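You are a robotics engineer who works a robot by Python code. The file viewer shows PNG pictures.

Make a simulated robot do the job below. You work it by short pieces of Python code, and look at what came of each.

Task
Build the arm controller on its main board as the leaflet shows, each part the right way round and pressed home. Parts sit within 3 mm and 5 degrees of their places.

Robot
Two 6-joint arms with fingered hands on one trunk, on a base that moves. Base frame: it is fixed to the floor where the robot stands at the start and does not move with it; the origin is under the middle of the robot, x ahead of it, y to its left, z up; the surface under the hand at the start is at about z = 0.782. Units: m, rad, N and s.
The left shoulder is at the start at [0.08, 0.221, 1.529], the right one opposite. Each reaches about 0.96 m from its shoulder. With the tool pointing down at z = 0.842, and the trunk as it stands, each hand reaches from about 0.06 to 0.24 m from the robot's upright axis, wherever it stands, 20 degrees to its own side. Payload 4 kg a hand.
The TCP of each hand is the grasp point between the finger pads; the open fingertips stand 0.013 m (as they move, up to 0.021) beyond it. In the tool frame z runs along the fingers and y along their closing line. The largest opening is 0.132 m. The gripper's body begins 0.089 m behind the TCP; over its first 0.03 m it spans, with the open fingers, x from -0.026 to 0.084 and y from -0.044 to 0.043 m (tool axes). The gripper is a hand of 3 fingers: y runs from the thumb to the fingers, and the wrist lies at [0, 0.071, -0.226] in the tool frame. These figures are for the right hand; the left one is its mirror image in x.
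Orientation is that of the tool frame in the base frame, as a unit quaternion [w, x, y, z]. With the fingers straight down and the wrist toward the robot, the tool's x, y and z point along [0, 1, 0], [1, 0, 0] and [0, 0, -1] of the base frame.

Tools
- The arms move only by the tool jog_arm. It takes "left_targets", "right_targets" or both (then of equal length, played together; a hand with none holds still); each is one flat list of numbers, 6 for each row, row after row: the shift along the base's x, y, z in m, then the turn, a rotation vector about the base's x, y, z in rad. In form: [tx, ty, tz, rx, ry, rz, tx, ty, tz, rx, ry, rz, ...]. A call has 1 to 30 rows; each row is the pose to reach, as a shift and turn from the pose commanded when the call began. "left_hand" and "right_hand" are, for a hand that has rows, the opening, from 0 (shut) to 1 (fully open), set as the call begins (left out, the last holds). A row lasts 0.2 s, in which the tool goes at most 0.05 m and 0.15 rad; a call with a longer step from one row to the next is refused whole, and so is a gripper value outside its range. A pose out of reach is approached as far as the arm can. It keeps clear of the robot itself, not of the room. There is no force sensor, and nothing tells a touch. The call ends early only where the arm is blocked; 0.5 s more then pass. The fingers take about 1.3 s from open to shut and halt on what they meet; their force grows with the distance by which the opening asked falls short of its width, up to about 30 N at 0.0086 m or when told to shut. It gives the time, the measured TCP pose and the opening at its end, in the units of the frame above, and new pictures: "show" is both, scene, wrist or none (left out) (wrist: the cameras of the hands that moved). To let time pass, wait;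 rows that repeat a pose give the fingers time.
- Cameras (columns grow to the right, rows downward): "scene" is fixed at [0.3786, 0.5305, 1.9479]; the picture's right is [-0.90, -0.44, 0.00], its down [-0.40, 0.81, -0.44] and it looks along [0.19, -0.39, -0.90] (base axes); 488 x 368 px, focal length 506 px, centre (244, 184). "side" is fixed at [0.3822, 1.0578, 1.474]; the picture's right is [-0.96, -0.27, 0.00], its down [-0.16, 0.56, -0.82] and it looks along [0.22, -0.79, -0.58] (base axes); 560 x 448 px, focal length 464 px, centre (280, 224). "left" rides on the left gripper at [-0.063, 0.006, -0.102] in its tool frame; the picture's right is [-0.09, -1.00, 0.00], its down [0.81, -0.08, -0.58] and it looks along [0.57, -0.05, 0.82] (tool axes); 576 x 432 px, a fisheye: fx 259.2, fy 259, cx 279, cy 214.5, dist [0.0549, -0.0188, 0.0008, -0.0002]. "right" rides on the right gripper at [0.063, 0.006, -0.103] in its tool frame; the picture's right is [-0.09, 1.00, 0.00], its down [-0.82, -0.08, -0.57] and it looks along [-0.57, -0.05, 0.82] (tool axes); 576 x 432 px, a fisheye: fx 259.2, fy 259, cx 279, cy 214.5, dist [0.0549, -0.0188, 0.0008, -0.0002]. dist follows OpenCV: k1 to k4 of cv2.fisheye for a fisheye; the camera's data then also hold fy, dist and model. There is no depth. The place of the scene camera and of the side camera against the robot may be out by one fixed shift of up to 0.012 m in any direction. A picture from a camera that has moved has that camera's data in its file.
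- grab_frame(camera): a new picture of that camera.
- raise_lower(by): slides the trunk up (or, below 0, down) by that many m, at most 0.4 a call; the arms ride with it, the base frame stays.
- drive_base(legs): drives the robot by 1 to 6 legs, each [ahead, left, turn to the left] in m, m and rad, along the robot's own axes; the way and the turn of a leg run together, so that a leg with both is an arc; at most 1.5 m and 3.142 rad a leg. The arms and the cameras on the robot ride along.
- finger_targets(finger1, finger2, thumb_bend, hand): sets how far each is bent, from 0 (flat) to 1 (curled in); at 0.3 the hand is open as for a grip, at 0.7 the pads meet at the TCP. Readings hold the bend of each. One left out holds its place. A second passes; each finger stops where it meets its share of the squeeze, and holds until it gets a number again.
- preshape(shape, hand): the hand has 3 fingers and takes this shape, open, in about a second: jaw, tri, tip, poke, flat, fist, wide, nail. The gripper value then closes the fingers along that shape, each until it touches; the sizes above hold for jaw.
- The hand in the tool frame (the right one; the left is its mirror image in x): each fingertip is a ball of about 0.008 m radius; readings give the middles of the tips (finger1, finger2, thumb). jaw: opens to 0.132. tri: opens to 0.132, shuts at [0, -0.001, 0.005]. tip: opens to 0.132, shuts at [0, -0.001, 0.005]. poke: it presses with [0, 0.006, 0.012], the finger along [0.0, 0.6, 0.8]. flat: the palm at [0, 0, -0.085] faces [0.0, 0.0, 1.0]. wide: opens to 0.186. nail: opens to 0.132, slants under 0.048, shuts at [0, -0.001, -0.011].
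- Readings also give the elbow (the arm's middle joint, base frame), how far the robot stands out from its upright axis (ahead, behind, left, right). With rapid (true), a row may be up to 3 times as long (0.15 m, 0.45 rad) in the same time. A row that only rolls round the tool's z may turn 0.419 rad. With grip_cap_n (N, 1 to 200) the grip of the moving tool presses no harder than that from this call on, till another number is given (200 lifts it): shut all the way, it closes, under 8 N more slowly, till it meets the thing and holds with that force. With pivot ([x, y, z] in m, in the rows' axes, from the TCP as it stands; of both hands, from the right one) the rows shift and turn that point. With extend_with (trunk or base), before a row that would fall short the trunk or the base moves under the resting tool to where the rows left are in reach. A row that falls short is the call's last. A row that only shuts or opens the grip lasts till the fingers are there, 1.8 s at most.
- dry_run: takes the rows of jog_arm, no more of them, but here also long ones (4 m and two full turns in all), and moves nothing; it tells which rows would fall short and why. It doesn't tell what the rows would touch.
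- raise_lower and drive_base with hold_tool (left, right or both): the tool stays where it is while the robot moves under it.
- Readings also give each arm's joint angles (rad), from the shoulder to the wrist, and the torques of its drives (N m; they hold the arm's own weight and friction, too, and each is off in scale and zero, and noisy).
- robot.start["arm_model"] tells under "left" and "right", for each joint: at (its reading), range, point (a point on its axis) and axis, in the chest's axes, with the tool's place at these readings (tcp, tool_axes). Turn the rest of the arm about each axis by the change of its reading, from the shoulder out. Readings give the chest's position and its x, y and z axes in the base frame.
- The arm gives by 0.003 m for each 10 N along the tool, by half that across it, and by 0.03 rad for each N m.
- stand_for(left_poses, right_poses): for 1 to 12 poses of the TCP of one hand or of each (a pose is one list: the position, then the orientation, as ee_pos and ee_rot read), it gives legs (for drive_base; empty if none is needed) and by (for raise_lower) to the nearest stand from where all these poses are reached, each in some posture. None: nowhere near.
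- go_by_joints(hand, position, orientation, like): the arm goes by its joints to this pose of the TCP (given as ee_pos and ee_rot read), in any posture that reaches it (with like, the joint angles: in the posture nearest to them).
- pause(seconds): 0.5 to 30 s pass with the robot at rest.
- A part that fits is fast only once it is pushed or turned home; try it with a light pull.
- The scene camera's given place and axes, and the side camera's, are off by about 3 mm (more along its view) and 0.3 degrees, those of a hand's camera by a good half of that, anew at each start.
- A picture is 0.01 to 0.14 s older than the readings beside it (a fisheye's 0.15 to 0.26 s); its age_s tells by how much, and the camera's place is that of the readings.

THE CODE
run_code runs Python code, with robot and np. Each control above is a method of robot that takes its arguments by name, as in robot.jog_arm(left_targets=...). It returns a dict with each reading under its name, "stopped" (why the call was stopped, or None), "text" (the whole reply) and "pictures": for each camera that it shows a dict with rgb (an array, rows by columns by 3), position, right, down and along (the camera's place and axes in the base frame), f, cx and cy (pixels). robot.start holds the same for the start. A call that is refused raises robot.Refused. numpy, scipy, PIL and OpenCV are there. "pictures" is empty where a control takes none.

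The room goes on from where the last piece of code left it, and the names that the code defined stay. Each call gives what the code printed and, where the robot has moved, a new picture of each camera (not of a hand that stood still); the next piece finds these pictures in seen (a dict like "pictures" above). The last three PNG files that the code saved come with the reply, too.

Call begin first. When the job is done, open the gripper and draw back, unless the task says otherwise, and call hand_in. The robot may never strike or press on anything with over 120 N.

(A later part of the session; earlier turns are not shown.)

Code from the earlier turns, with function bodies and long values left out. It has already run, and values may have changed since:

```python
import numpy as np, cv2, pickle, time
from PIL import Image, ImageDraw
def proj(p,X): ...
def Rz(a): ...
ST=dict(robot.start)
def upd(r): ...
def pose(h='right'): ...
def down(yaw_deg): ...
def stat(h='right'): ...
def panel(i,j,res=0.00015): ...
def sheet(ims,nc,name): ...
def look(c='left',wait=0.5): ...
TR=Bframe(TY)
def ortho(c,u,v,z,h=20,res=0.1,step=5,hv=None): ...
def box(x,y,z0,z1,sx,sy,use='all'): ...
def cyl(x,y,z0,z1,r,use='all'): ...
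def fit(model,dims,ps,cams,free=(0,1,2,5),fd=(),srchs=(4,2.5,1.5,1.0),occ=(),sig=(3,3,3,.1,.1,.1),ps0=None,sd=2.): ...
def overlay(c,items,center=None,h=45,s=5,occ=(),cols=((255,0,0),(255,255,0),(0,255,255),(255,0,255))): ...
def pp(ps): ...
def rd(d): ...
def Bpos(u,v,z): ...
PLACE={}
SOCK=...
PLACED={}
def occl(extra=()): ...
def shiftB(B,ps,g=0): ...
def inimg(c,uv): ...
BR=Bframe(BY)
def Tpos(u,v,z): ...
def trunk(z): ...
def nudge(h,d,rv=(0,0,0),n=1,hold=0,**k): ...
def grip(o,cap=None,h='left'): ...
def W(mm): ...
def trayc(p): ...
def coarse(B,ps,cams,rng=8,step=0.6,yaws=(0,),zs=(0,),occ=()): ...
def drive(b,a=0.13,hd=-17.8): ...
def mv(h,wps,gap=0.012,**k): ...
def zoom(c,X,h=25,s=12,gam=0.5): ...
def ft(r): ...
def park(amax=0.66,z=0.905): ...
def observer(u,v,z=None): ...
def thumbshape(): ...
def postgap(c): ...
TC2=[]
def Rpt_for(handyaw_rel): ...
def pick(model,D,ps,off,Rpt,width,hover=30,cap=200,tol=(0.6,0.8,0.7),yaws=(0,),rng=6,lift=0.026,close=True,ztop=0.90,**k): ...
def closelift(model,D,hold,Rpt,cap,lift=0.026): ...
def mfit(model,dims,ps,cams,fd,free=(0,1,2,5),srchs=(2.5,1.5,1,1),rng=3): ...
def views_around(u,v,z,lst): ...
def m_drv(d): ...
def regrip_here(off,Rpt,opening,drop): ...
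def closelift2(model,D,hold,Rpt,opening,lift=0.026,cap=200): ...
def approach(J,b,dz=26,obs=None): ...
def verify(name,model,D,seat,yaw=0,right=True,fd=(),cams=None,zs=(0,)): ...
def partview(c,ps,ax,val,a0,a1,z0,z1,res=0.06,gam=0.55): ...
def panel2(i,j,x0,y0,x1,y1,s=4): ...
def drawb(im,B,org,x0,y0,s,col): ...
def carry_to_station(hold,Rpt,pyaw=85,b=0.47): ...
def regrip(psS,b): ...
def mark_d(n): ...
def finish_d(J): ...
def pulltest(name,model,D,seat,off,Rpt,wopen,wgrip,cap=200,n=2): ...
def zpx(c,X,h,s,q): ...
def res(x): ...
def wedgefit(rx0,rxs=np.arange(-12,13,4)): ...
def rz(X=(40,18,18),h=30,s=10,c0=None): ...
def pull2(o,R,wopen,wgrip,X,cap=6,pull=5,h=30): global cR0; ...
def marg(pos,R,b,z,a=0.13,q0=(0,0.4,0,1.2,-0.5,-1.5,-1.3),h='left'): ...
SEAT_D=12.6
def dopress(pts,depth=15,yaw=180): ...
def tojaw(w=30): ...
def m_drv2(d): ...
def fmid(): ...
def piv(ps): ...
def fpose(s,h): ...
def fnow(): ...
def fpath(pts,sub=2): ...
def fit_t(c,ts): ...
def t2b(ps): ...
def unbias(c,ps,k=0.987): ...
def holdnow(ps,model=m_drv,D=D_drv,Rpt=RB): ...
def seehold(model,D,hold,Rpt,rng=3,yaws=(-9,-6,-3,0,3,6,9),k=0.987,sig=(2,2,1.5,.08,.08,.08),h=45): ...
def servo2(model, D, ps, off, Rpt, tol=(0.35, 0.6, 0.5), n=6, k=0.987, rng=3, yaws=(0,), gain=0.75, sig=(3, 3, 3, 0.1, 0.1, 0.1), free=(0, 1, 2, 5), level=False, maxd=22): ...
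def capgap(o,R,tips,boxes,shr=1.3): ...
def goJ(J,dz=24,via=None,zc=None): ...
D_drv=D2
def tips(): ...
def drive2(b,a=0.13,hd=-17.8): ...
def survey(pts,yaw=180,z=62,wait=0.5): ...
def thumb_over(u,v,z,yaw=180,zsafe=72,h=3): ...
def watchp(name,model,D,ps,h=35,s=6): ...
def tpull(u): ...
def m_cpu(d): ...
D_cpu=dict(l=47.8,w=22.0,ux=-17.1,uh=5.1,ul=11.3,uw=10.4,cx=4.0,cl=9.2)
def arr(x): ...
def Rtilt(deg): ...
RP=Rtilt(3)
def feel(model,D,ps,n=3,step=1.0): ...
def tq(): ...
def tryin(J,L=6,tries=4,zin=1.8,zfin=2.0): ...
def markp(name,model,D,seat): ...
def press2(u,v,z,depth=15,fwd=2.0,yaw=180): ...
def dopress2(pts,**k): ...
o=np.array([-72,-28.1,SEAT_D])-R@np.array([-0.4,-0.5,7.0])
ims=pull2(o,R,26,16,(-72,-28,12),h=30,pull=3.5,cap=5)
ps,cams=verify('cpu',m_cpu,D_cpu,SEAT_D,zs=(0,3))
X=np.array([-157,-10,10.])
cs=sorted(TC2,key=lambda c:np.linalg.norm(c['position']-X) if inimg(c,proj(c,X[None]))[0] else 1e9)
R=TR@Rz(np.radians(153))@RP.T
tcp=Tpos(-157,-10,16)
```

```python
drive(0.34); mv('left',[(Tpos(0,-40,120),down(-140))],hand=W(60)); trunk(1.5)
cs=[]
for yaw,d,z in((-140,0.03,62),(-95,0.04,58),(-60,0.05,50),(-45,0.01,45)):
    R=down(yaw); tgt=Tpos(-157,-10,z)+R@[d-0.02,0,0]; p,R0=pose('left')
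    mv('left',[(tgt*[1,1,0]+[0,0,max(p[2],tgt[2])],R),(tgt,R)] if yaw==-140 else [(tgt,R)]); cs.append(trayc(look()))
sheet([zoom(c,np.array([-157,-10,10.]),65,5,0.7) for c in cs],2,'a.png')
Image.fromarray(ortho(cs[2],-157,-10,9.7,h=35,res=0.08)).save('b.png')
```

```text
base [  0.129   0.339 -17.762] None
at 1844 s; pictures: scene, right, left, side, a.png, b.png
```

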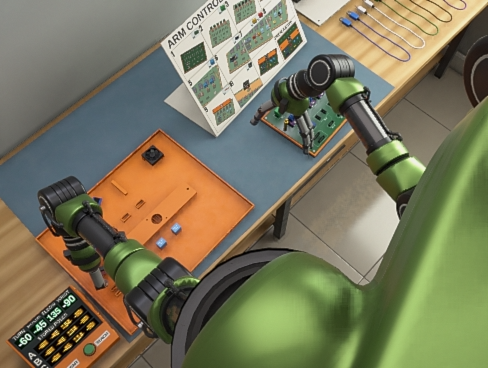

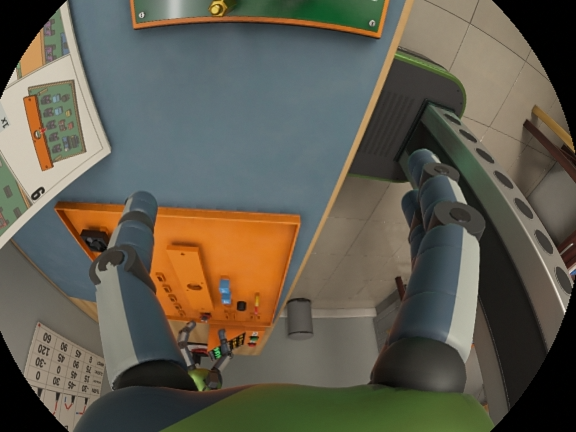

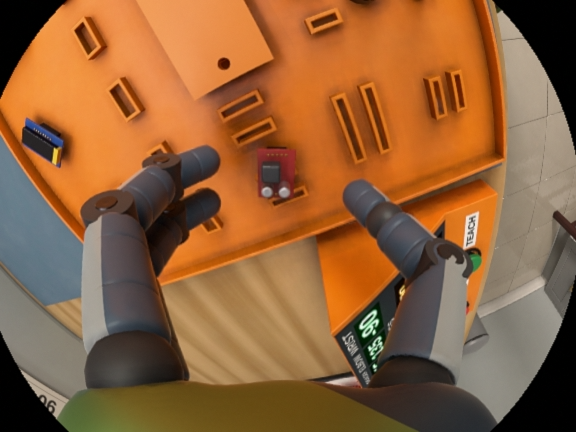

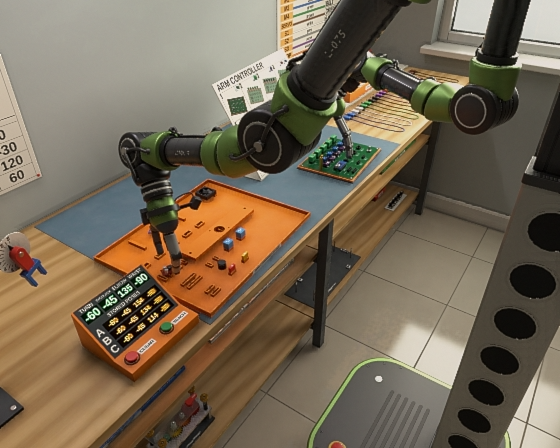

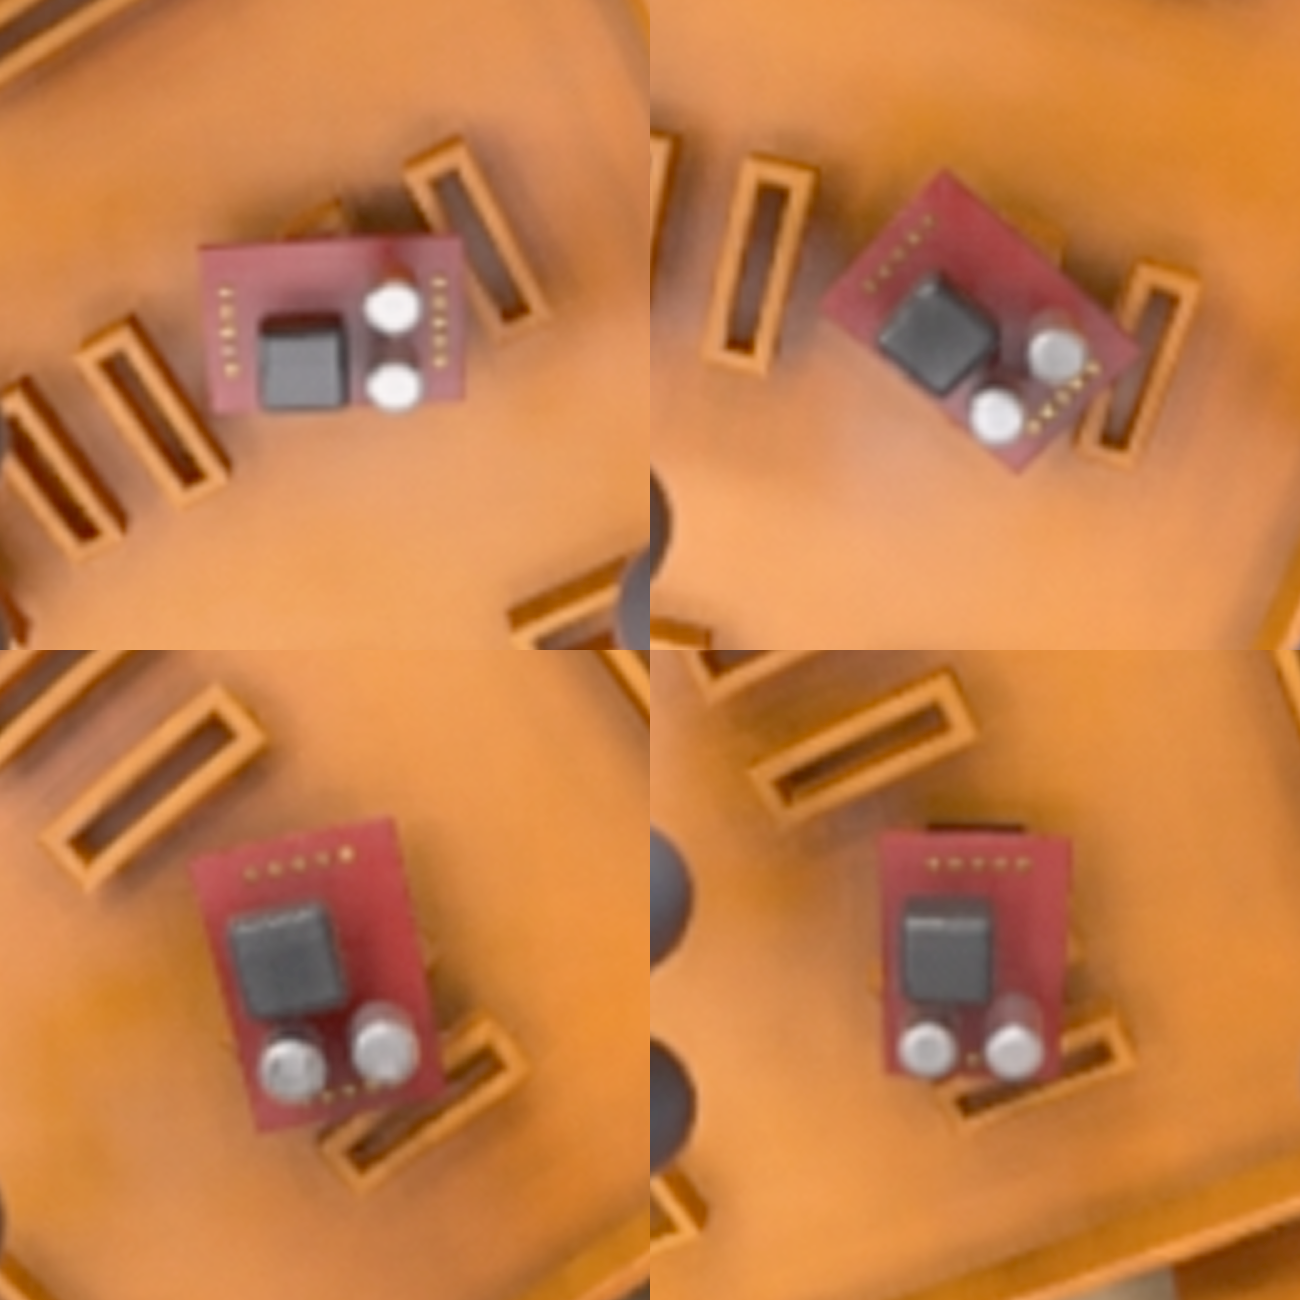

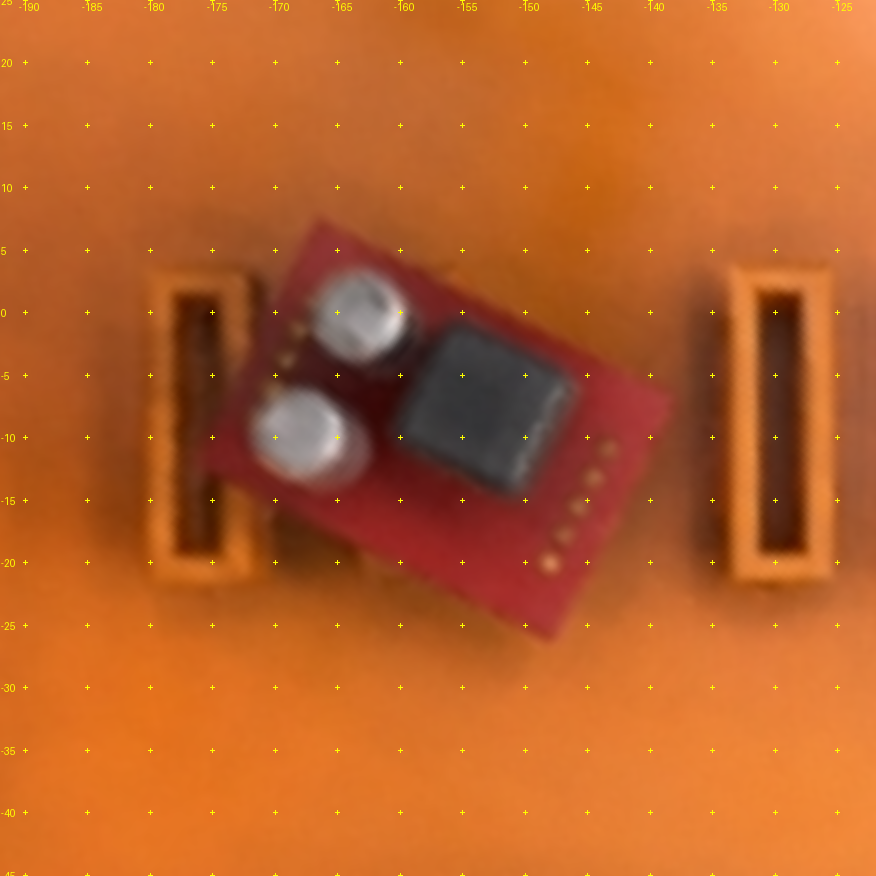

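```python
def m_buck(d):
    return [box(0,0,-1.6,0,d['l'],d['w']),box(d['ix'],d['iy'],0,d['ih'],d['il'],d['il'],'nobot'),cyl(d['cx'],-d['cy'],0,d['ch'],d['cr'],'top'),cyl(d['cx'],d['cy'],0,d['ch'],d['cr'],'top'),
            box(-13,0,-10.5,-1.6,2.6,12.4,'notop'),box(13,0,-10.5,-1.6,2.6,12.4,'notop')]
D_buck=dict(l=31.9,w=21.9,ix=-3.3,iy=-3.2,ih=7,il=10.3,cx=8.3,cy=5.1,ch=10,cr=3.3)
g=np.array([-157.2,-9.4,9.7,0,0,np.radians(152.9)]); qs=[]
for c in cs:
    p=coarse(m_buck(D_buck),g,[c],4,0.5); q,d,inf=fit(m_buck,D_buck,p,[c],fd=('w','ix','iy','ih','il','cx','cy','ch','cr'),sig=(3,3,3,.1,.1,.1),srchs=(3,2,1.3,1,1)); qs.append((q,d)); print(pp(q),rd(d),inf)
sheet([overlay(c,[(m_buck(d),q)],h=45,s=6) for c,(q,d) in zip(cs,qs)],2,'a.png')
```

```text
[-157.66 -9.10 9.36 | 0.0 0.0 153.8] {'l': 31.9, 'w': 21.47, 'ix': -3.73, 'iy': -3.13, 'ih': 7.01, 'il': 10.68, 'cx': 6.9, 'cy': 4.91, 'ch': 8.72, 'cr': 2.84} {'n': 231, 'inl': 0.77, 'med': 0.19}
[-157.67 -10.30 11.35 | 0.0 0.0 153.0] {'l': 31.9, 'w': 21.81, 'ix': -3.21, 'iy': -3.67, 'ih': 7.08, 'il': 9.78, 'cx': 6.53, 'cy': 4.87, 'ch': 8.82, 'cr': 2.9} {'n': 280, 'inl': 0.87, 'med': 0.19}
[-157.13 -9.51 10.50 | 0.0 0.0 153.1] {'l': 31.9, 'w': 21.9, 'ix': -3.84, 'iy': -3.05, 'ih': 6.92, 'il': 10.6, 'cx': 7.77, 'cy': 5.09, 'ch': 5.96, 'cr': 3.4} {'n': 257, 'inl': 0.9, 'med': 0.15}
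[-155.81 -10.27 8.92 | 0.0 0.0 153.6] {'l': 31.9, 'w': 22.16, 'ix': -3.63, 'iy': -3.04, 'ih': 6.87, 'il': 10.61, 'cx': 6.77, 'cy': 5.07, 'ch': 9.62, 'cr': 3.23} {'n': 271, 'inl': 0.85, 'med': 0.17}
at 1844 s; pictures: a.png
```

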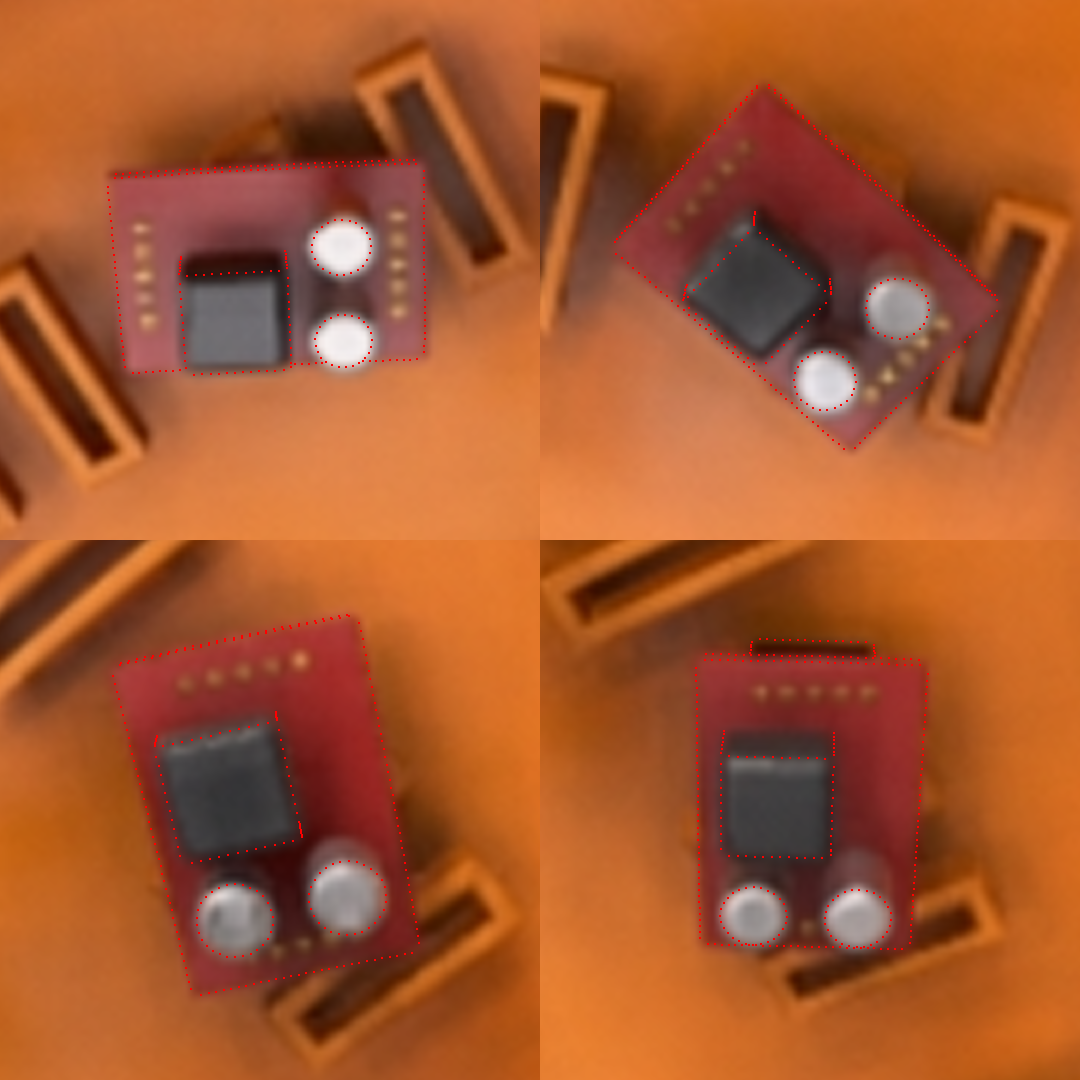

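```python
D_buck=dict(l=31.9,w=21.9,ix=-3.65,iy=-3.1,ih=7,il=10.6,cx=6.9,cy=5.0,ch=9,cr=3.15)
ps=np.array([-156.8,-9.8,9.7,0,0,np.radians(153.3)]); offK=np.array([-2.2,-0.5,8.0])
R=TR@Rz(ps[5])@RP.T; tcp=Tpos(*ps[:3])-R@offK/1000
mv('left',[(tcp+[0,0,0.022],R)],hand=W(28),step=0.015); stat('left')
hold,im0,ps=servo2(m_buck,D_buck,ps,offK+[0,0,14],RP,tol=(0.8,0.6,2),k=1,rng=4)
hold,im,ps=servo2(m_buck,D_buck,ps,offK,RP,k=1,tol=(0.8,0.6,0.8),n=4); print(hold[0],tips(),tq())
hold,ps=feel(m_buck,D_buck,ps,3)
sheet([im0,im],2,'a.png')
```

```text
left [0.8305 0.3738 0.8251] yaw -41.9 z [ 0.0396 -0.0349 -0.9986] w 0.0326 q [ 0.044  0.438  0.     0.89  -0.29  -1.906 -0.478] chest [0.2314, 0.2848, 1.4981] t 1844.7
servo 2 [-156.87 -10.21 9.59 | 0.0 0.0 153.6] err [-0.15 -0.25 -0.43] [ 0.  0. -0.] {'n': 261, 'inl': 0.77, 'med': 0.23}
servo 3 [-156.44 -10.83 9.47 | 0.0 0.0 153.7] err [-0.04  0.16 -0.24] [0.1 0.  0.1] {'n': 263, 'inl': 0.8, 'med': 0.21}
[-2.2327 -0.3261  7.7603] [[21.7, 5.7], [22.0, 5.5], [-23.7, 3.6]] [16.1   6.05]
  hold [-1.79 -2.9   7.95] tool z 17.2 part z 9.1 tq [16.29  5.78] [[20.9, 4.6], [22.0, 5.5], [-23.7, 3.6]]
  hold [-1.88 -3.13  7.81] tool z 17.2 part z 9.3 tq [15.57  5.63] [[20.9, 4.6], [22.0, 5.5], [-23.7, 3.6]]
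  hold [-2.46 -0.91  7.01] tool z 15.1 part z 8.0 tq [14.72  4.8 ] [[20.9, 4.6], [22.0, 5.5], [-23.7, 3.6]]
at 1855 s; pictures: scene, left, side, a.png
```

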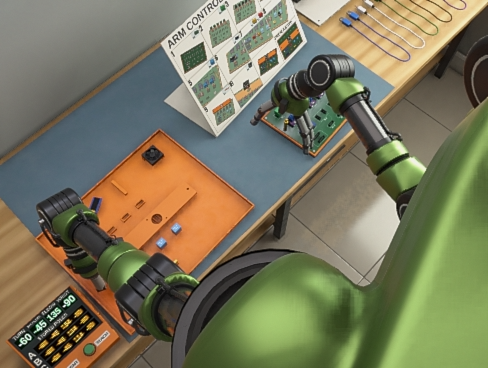

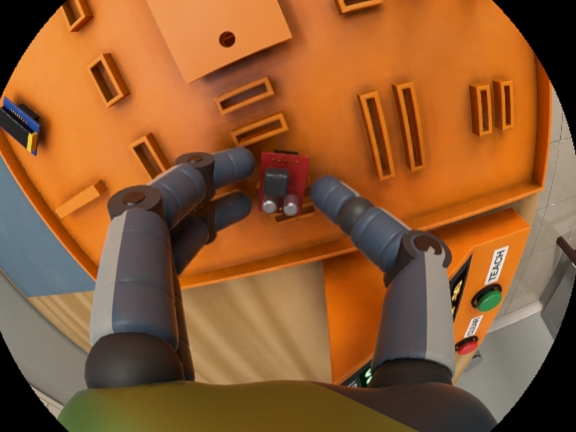

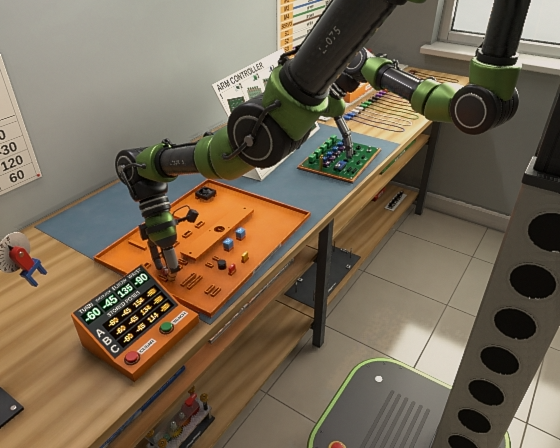

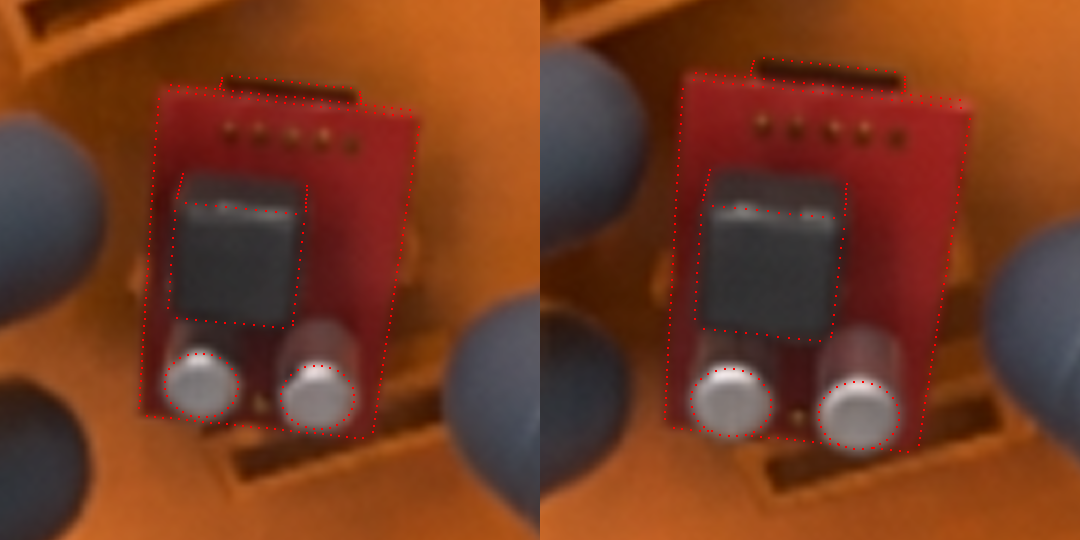

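```python
hold,ps=feel(m_buck,D_buck,ps,1)
grip(W(14),6); upd(robot.pause(seconds=1.5)); print(ST['left_grip_width'],tips())
nudge('left',[0,0,0.012],n=6); ims=[]
for i in range(3):
    hold,im,q,inf=seehold(m_buck,D_buck,hold,RP,k=1,yaws=(-3,0,3),h=50); ims.append(im); upd(robot.pause(seconds=3))
sheet(ims,3,'a.png'); print(hold[0])
```

```text
hold [-2.48 -0.69  6.67] tool z 15.2 part z 8.5 tq [13.74  4.99] [[20.7, 4.8], [22.0, 5.5], [-23.7, 3.6]]
0.0197 [[17.3, 3.9], [17.0, 5.0], [-18.1, 4.3]]
held [-156.06 -10.75 19.51 | 0.5 -1.5 154.6] [-2.54 0.80 -5.65 | 0.5 -1.6 1.1] {'n': 225, 'inl': 0.79, 'med': 0.25, 'sc': 0.63} 0.0189 [[-12.7, 17.3, 3.9], [12.2, 17.0, 5.0], [0.2, -17.4, 4.5]]
held [-156.17 -10.85 19.69 | 0.5 -1.8 154.7] [-2.63 0.80 -5.48 | 0.5 -1.8 1.2] {'n': 221, 'inl': 0.74, 'med': 0.22, 'sc': 0.62} 0.0189 [[-12.7, 17.3, 3.9], [12.2, 17.0, 5.0], [0.2, -17.4, 4.5]]
held [-156.45 -11.07 19.84 | -1.3 -0.3 153.8] [-2.47 1.11 -5.32 | -1.3 -0.4 0.3] {'n': 218, 'inl': 0.77, 'med': 0.23, 'sc': 0.65} 0.0196 [[-12.4, 16.8, 4.3], [12.2, 17.0, 5.0], [0.7, -17.9, 3.1]]
[-2.4726 -1.3907  5.2574]
at 1871 s; pictures: scene, left, side, a.png
```

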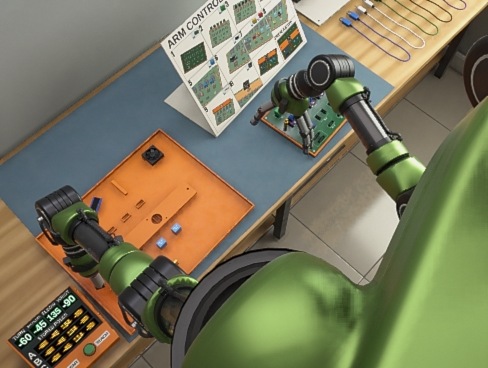

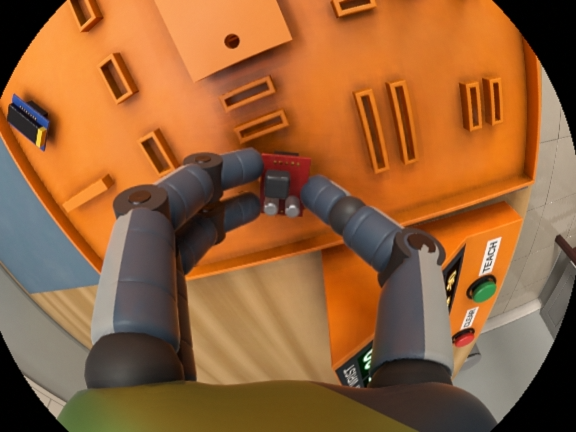

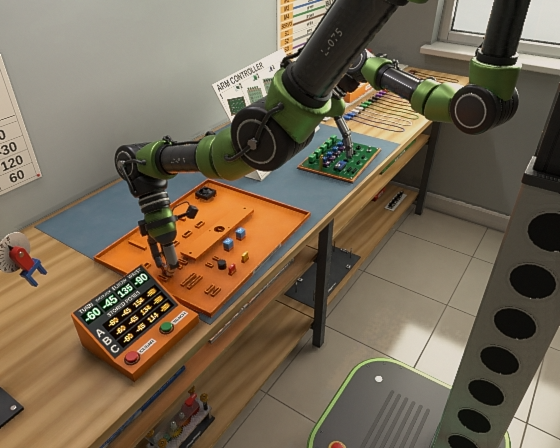

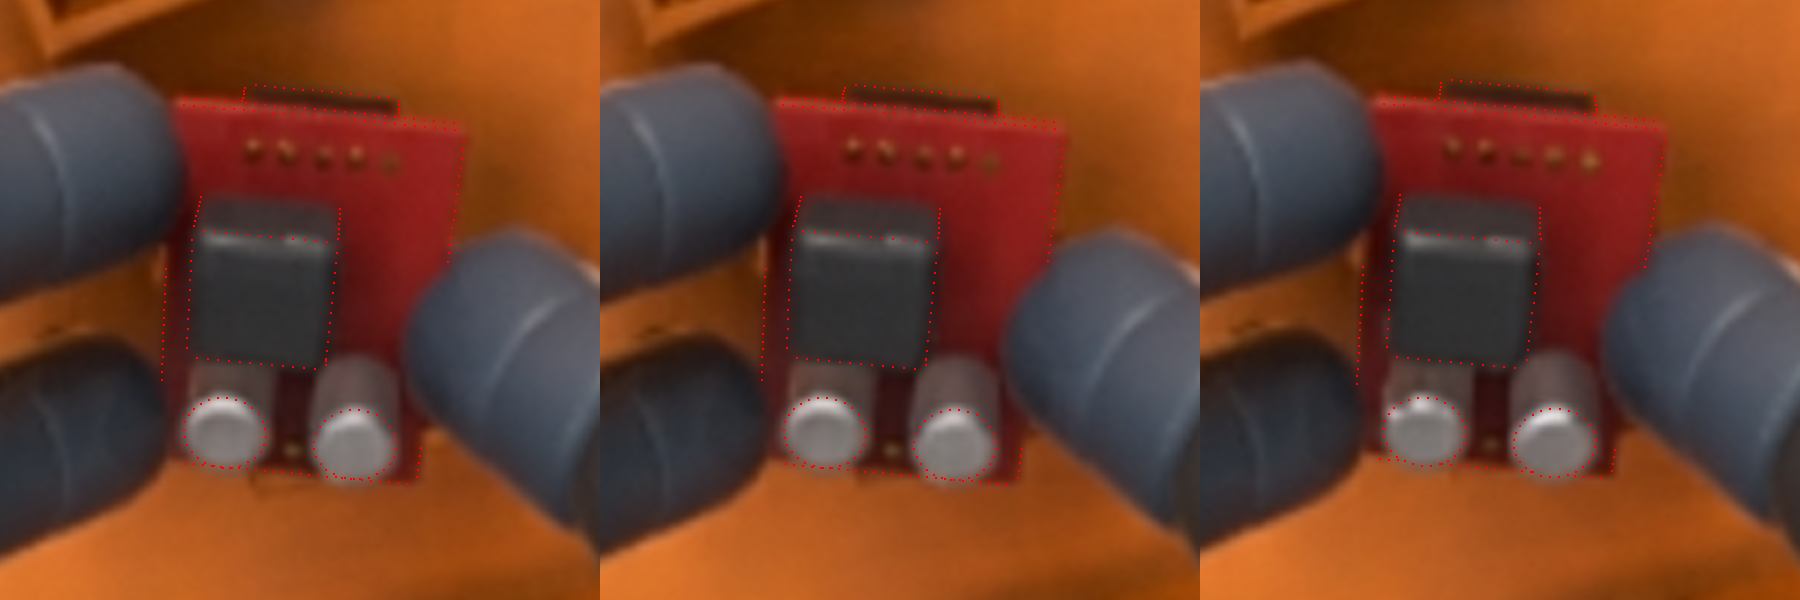

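```python
def carry_mat(hold,b=0.08,z=58,via=(60,-125)):
    p,R=pose('left'); Rt=BR@hold[1].T
    y0=np.degrees(np.arctan2(R[1,1],R[0,1])); y0=y0-360 if y0>90 else y0
    R1=Rz(np.radians(-125-y0))@R
    mv('left',[(Tpos(*via,z),R1)],step=0.02,astep=0.06)
    drive2(b); trunk(1.48)
    mv('left',[(Tpos(310,-100,z-10),Rt)],step=0.02,astep=0.06)
p,R=pose('left')
mv('left',[(p+[0,0,0.012],R),(p+[0,0,0.025],Rz(np.radians(-35))@R)],step=0.008,astep=0.06)
carry_mat(hold)
hold,im,q,inf=seehold(m_buck,D_buck,hold,RP,k=1,yaws=(-3,0,3),h=50); sheet([im],1,'a.png')
R=hold[1].T; o=np.array([-10,-28.1,SEAT_D])-R@hold[0]
for dz in(0,2,4): print(dz,capgap(o+[0,0,dz],R,ST['left_fingertips'],SOCK+occl()),capgap(o+[0,0,dz],R,ST['left_fingertips'],occl()))
print(marg(Bpos(*o),BR@R,0.08,1.48))
```

```text
base [  0.127   0.079 -17.991] None tool moved [-0.4 -1.9  0.2]
held [307.01 -98.37 42.16 | 0.4 -0.7 1.8] [-2.49 1.03 -5.21 | -0.6 -1.2 0.1] {'n': 199, 'inl': 0.64, 'med': 0.29, 'sc': 0.61} 0.0191 [[-12.4, 17.0, 4.2], [12.2, 17.0, 5.0], [0.7, -17.9, 3.1]]
0 [3.9 3.3 4.1] [21.  42.2  4.4]
2 [5.1 4.4 5.2] [21.2 42.3  5.8]
4 [6.5 5.6 6.4] [21.5 42.4  7.2]
(0.89, array([-0.9 ,  0.42,  0.  ,  0.93, -0.63, -1.04, -1.94]))
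at 1890 s; pictures: scene, right, left, side, a.png
```

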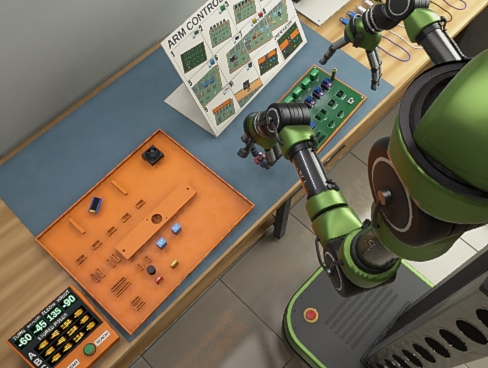

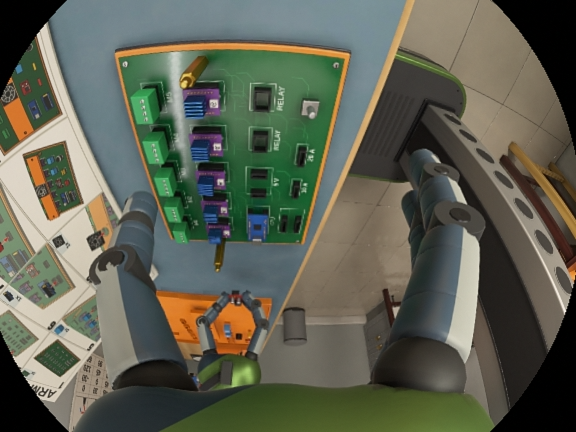

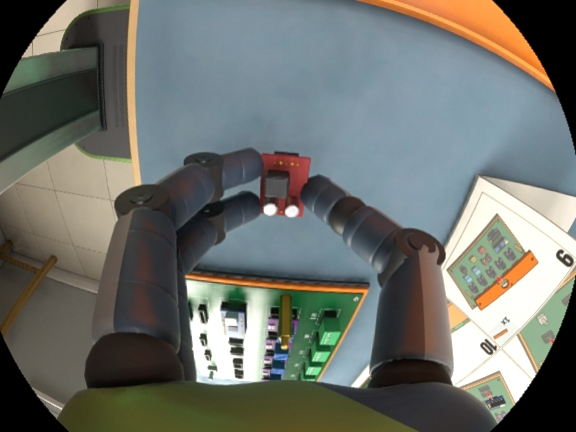

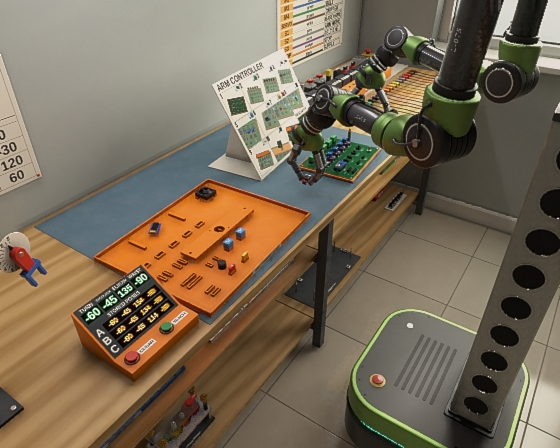

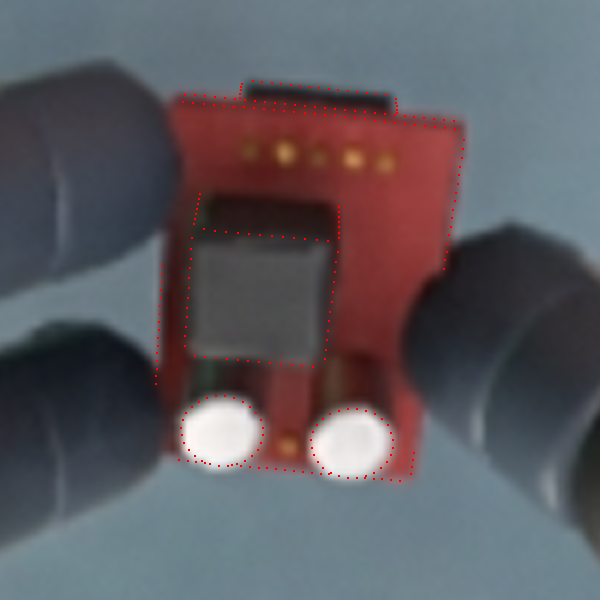

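```python
observer(-5,-20)
J=Job('buck',m_buck,D_buck,hold,RP,10.5,SEAT_D)
goJ(J,20); J.cmd(13,rot=0.8); J.n=0; J.see()
q,d,inf=fit(m_buck,D_buck,J.ps,[J.cl,J.cr],free=(0,1,2,3,4,5),fd=('l','w','ix','iy','ih','il','cx','cy','ch','cr'),occ=occl(),srchs=(2,1.5,1,1)); print(pp(q),rd(d),inf)
sheet([overlay(c,[(m_buck(d),q)],h=45,s=7) for c in(J.cl,J.cr)],2,'a.png')
```

```text
buck tip err [-0.01 -2.31] dz 19.56 ang [-0.2  0.1  0.4] | cmd err [-0.01 -2.31] dz 19.6| inl 0.70 hold [-2.69 1.04 -4.98 | -0.8 -1.0 0.6]
  buck tip err [0.39 0.64] dz 11.42 ang [ 0.4  0.  -0.3] | cmd err [0.39 0.64] dz 11.4| inl 0.68 hold [-2.52 1.13 -5.17 | -0.4 -1.0 0.3]
[-9.71 -27.56 24.00 | 1.1 -0.5 0.1] {'l': 31.58, 'w': 21.94, 'ix': -3.93, 'iy': -2.69, 'ih': 7.91, 'il': 10.36, 'cx': 7.22, 'cy': 4.96, 'ch': 8.83, 'cr': 3.21} {'n': 408, 'inl': 0.79, 'med': 0.19}
at 1898 s; pictures: scene, right, left, side, a.png
```

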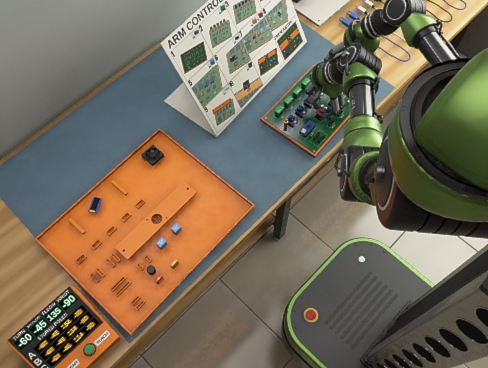

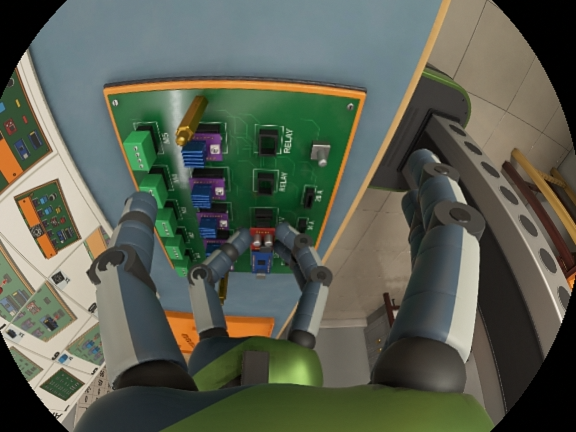

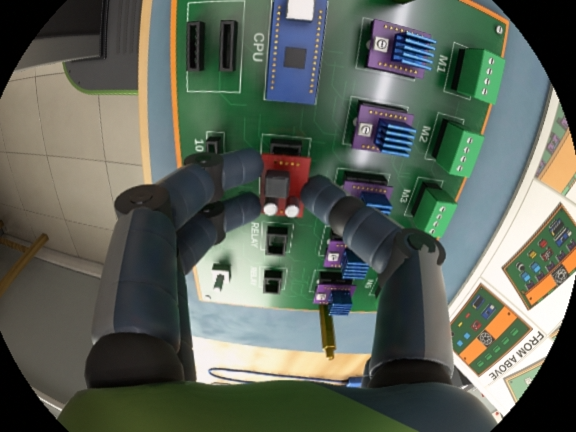

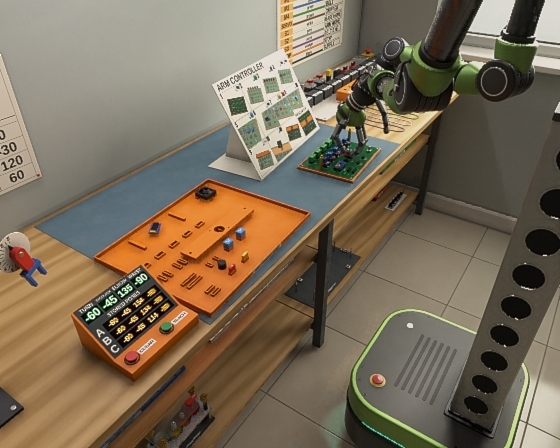

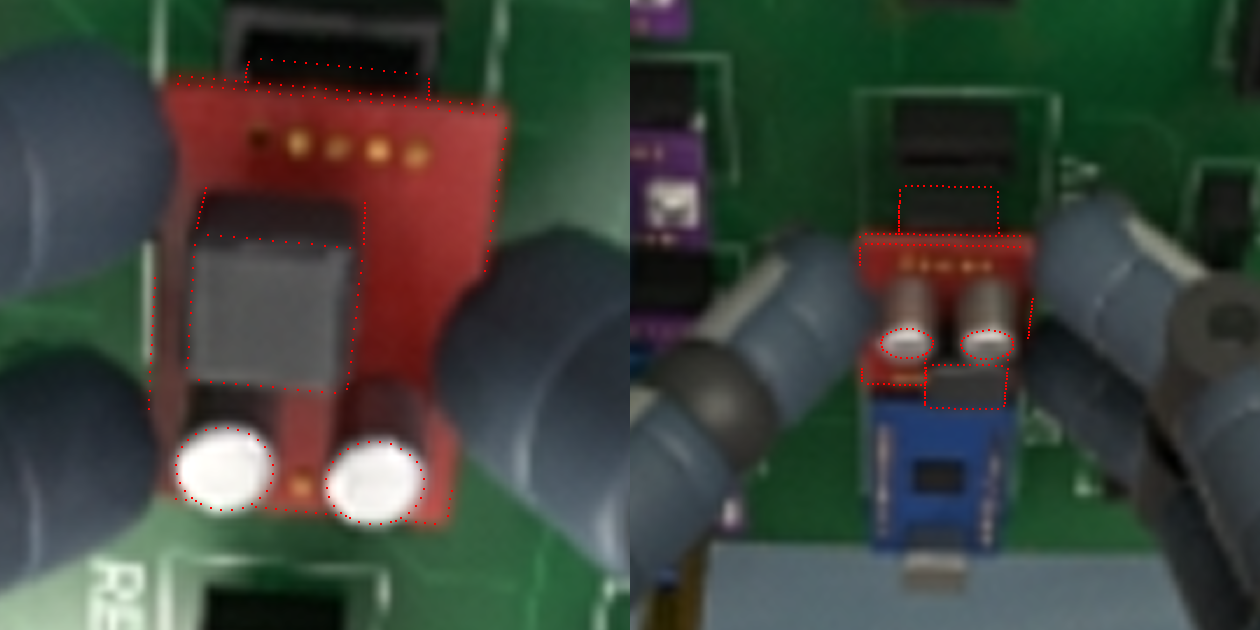

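```python
D_buck.update(l=31.75,ix=-3.9,iy=-2.85,ih=7.9,il=10.4,cx=7.15,ch=8.9,cr=3.2); J.D=D_buck
ok=tryin(J,zfin=2.5); print(ok); J.show(h=45,sc=7)
```

```text
buck tip err [-0.19  0.09] dz 8.78 ang [ 0.2 -0.6  0. ] | cmd err [-0.1   0.04] dz 8.5| inl 0.65 hold [-2.60 1.09 -5.18 | -0.5 -1.7 0.6]
  buck tip err [ 0.27 -0.33] dz 8.80 ang [ 1.4  0.3 -0.7] | cmd err [ 0.09 -0.11] dz 8.9| inl 0.71 hold [-2.60 1.29 -5.18 | 1.0 -1.2 -0.1]
  buck tip err [ 0.09 -0.29] dz 4.61 ang [ 0.8  0.2 -0. ] | cmd err [0. 0.] dz 4.2| inl 0.68 hold [-2.71 1.21 -4.98 | 0.5 -1.3 0.5]
   dtq [-0.7 -0.2] [[17.0, 4.2], [17.0, 5.0], [-17.9, 3.1]]
  buck tip err [0.37 0.25] dz 3.27 ang [ 1.3  0.2 -0.7] | cmd err [0. 0.] dz 2.5| inl 0.65 hold [-2.68 1.35 -5.02 | 1.0 -1.3 -0.1]
   dtq [-0.2  0. ] [[17.0, 4.2], [17.0, 5.0], [-17.9, 3.1]]
True
at 1903 s; pictures: scene, left, side, a.png
```

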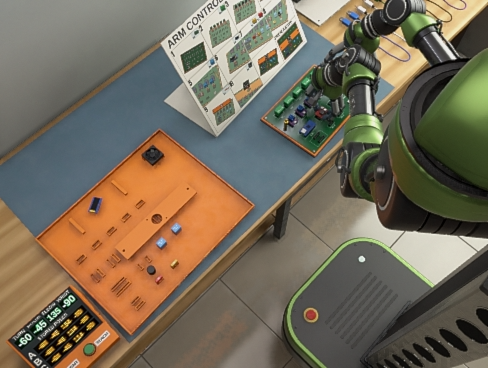

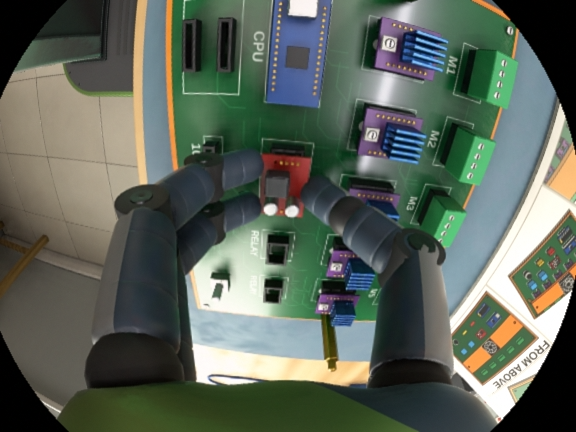

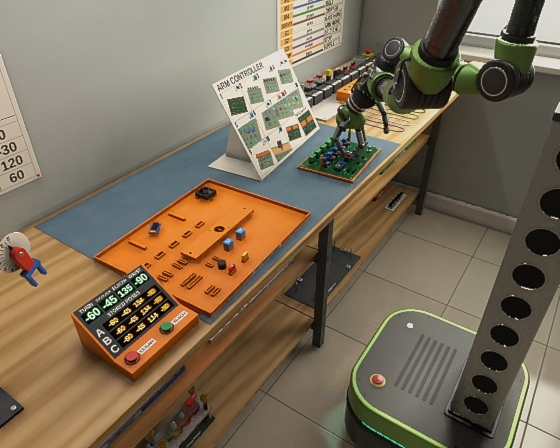

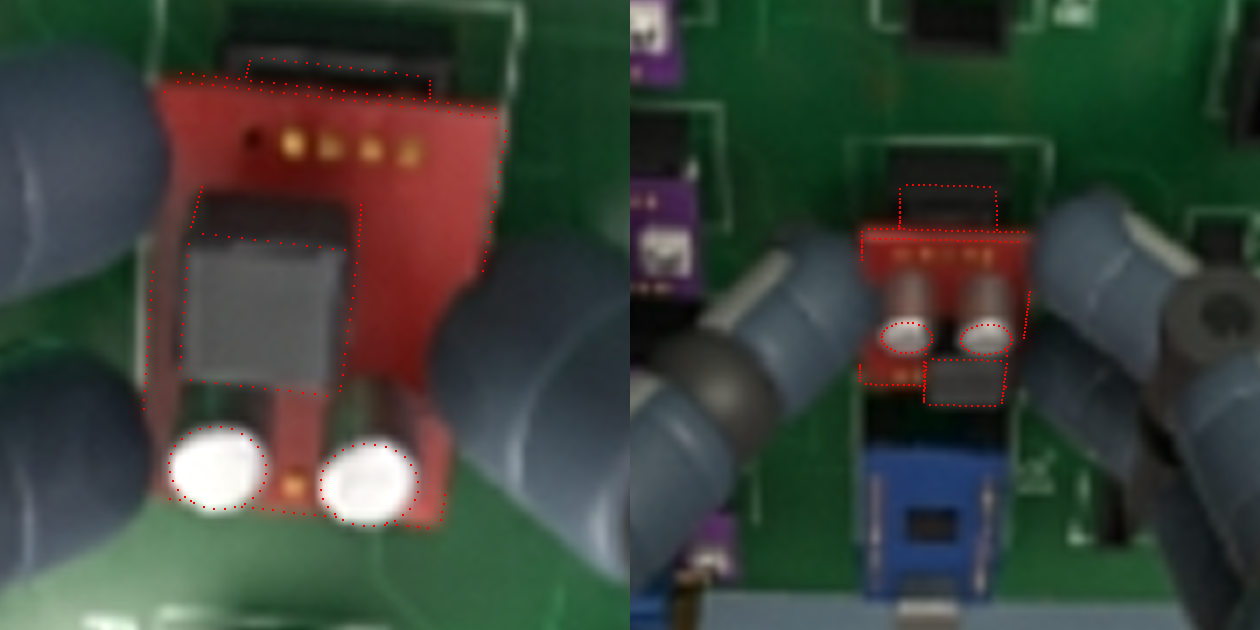

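```python
grip(W(24.5),6); upd(robot.pause(seconds=1.0)); print(tips()); nudge('left',[0,0,0.008],n=4)
ps,cams=verify('buck',m_buck,D_buck,SEAT_D,zs=(0,3,10)); assert abs(ps[2]-SEAT_D)<2.5
nudge('left',[0,0,0.03],n=4); grip(W(30),200); markp('buck',m_buck,D_buck,SEAT_D)
dopress2([(-13,-30.5,20.5)],depth=18)
ps,cams=verify('buck',m_buck,D_buck,SEAT_D)
sheet([overlay(c,[(m_buck(D_buck),ps)],h=45,s=7) for c in cams],2,'a.png')
dopress2([(-71,-28.1,13.5)],depth=19)
ps,cams=verify('cpu',m_cpu,D_cpu,SEAT_D)
```

```text
[[19.9, 4.4], [20.3, 5.7], [-21.6, 4.4]]
VERIFY buck off [-0.04 -0.22 0.17 | -0.6 0.2 0.2] {'n': 472, 'inl': 0.61, 'med': 0.33} sc 0.54 
press -13 -30.5 dtorque [-11.2  -9.8] thumb [-31.0, 3.6] [-30.7, 3.6]
VERIFY buck off [0.25 0.07 0.17 | -0.4 -0.5 0.3] {'n': 514, 'inl': 0.66, 'med': 0.29} sc 0.61 
press -71 -28.1 dtorque [-10.7 -10.1] thumb [-29.5, 4.3] [-32.0, 0.4]
VERIFY cpu off [-0.28 -0.06 0.29 | -0.1 -0.5 -0.6] {'n': 593, 'inl': 0.57, 'med': 0.29} sc 0.51
at 1945 s; pictures: scene, left, side, a.png
```

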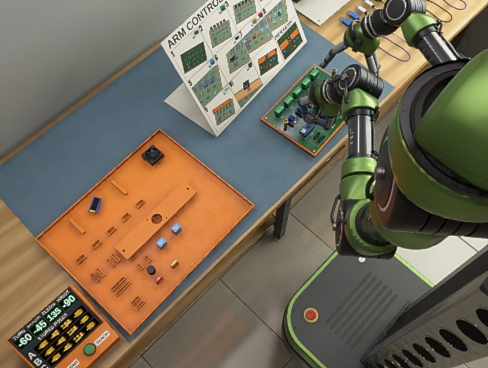

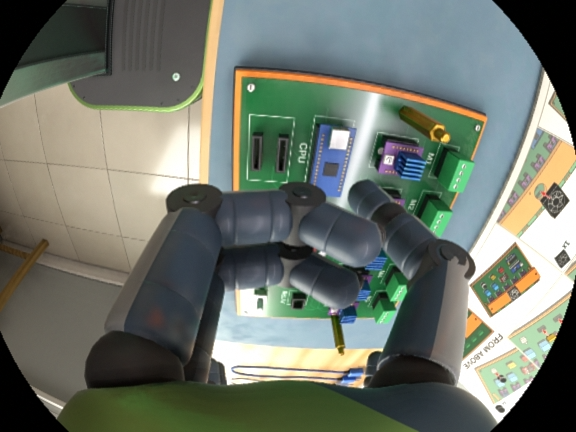

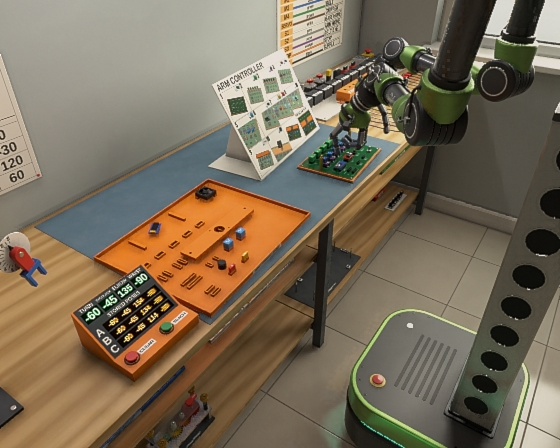

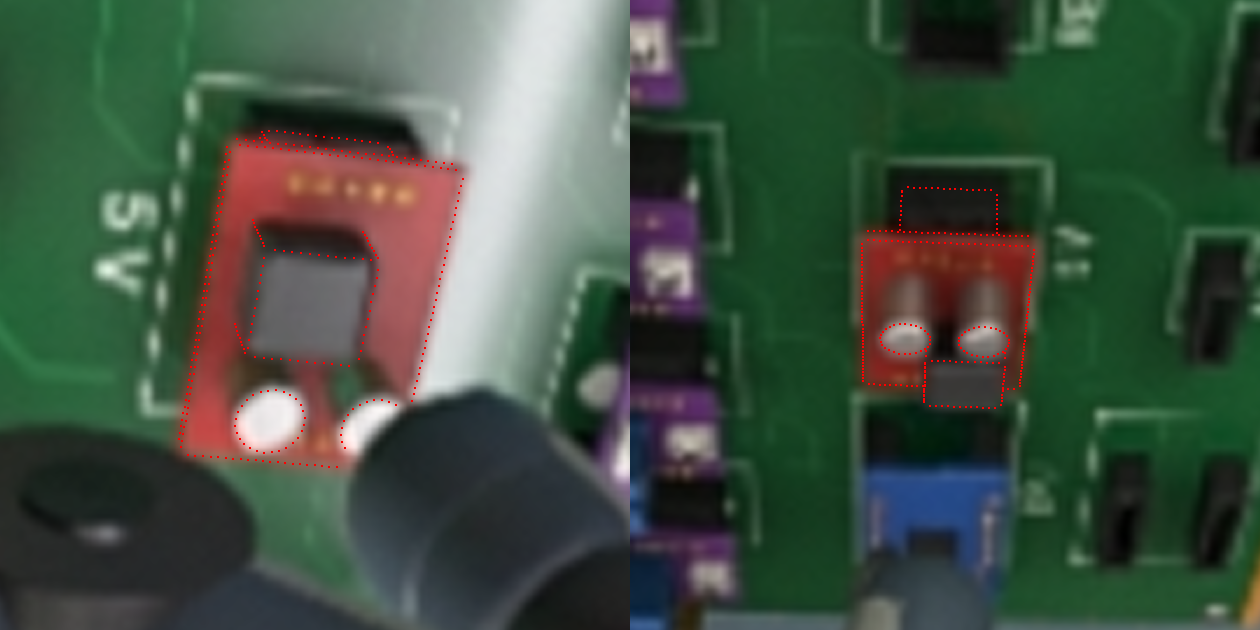

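```python
tojaw(26)
R=RP.T; o=np.array([-10,-28.1,SEAT_D])-R@np.array([-0.4,-0.5,5.3])
ims=pull2(o,R,26,17,(-10,-28,14),h=30,pull=3.0,cap=5)
ps,cams=verify('buck',m_buck,D_buck,SEAT_D,zs=(0,3)); sheet(ims,2,'a.png')
sheet([arr(panel(0,1)),arr(panel(1,1))],2,'b.png')
```

```text
pull: width 0.0221 0.0216 hand rose 3.2 of 3.0 dtorque [0.8 0.5]
VERIFY buck off [0.07 0.10 0.23 | 0.1 0.2 0.3] {'n': 485, 'inl': 0.68, 'med': 0.28} sc 0.60
at 1967 s; pictures: scene, left, side, a.png, b.png
```

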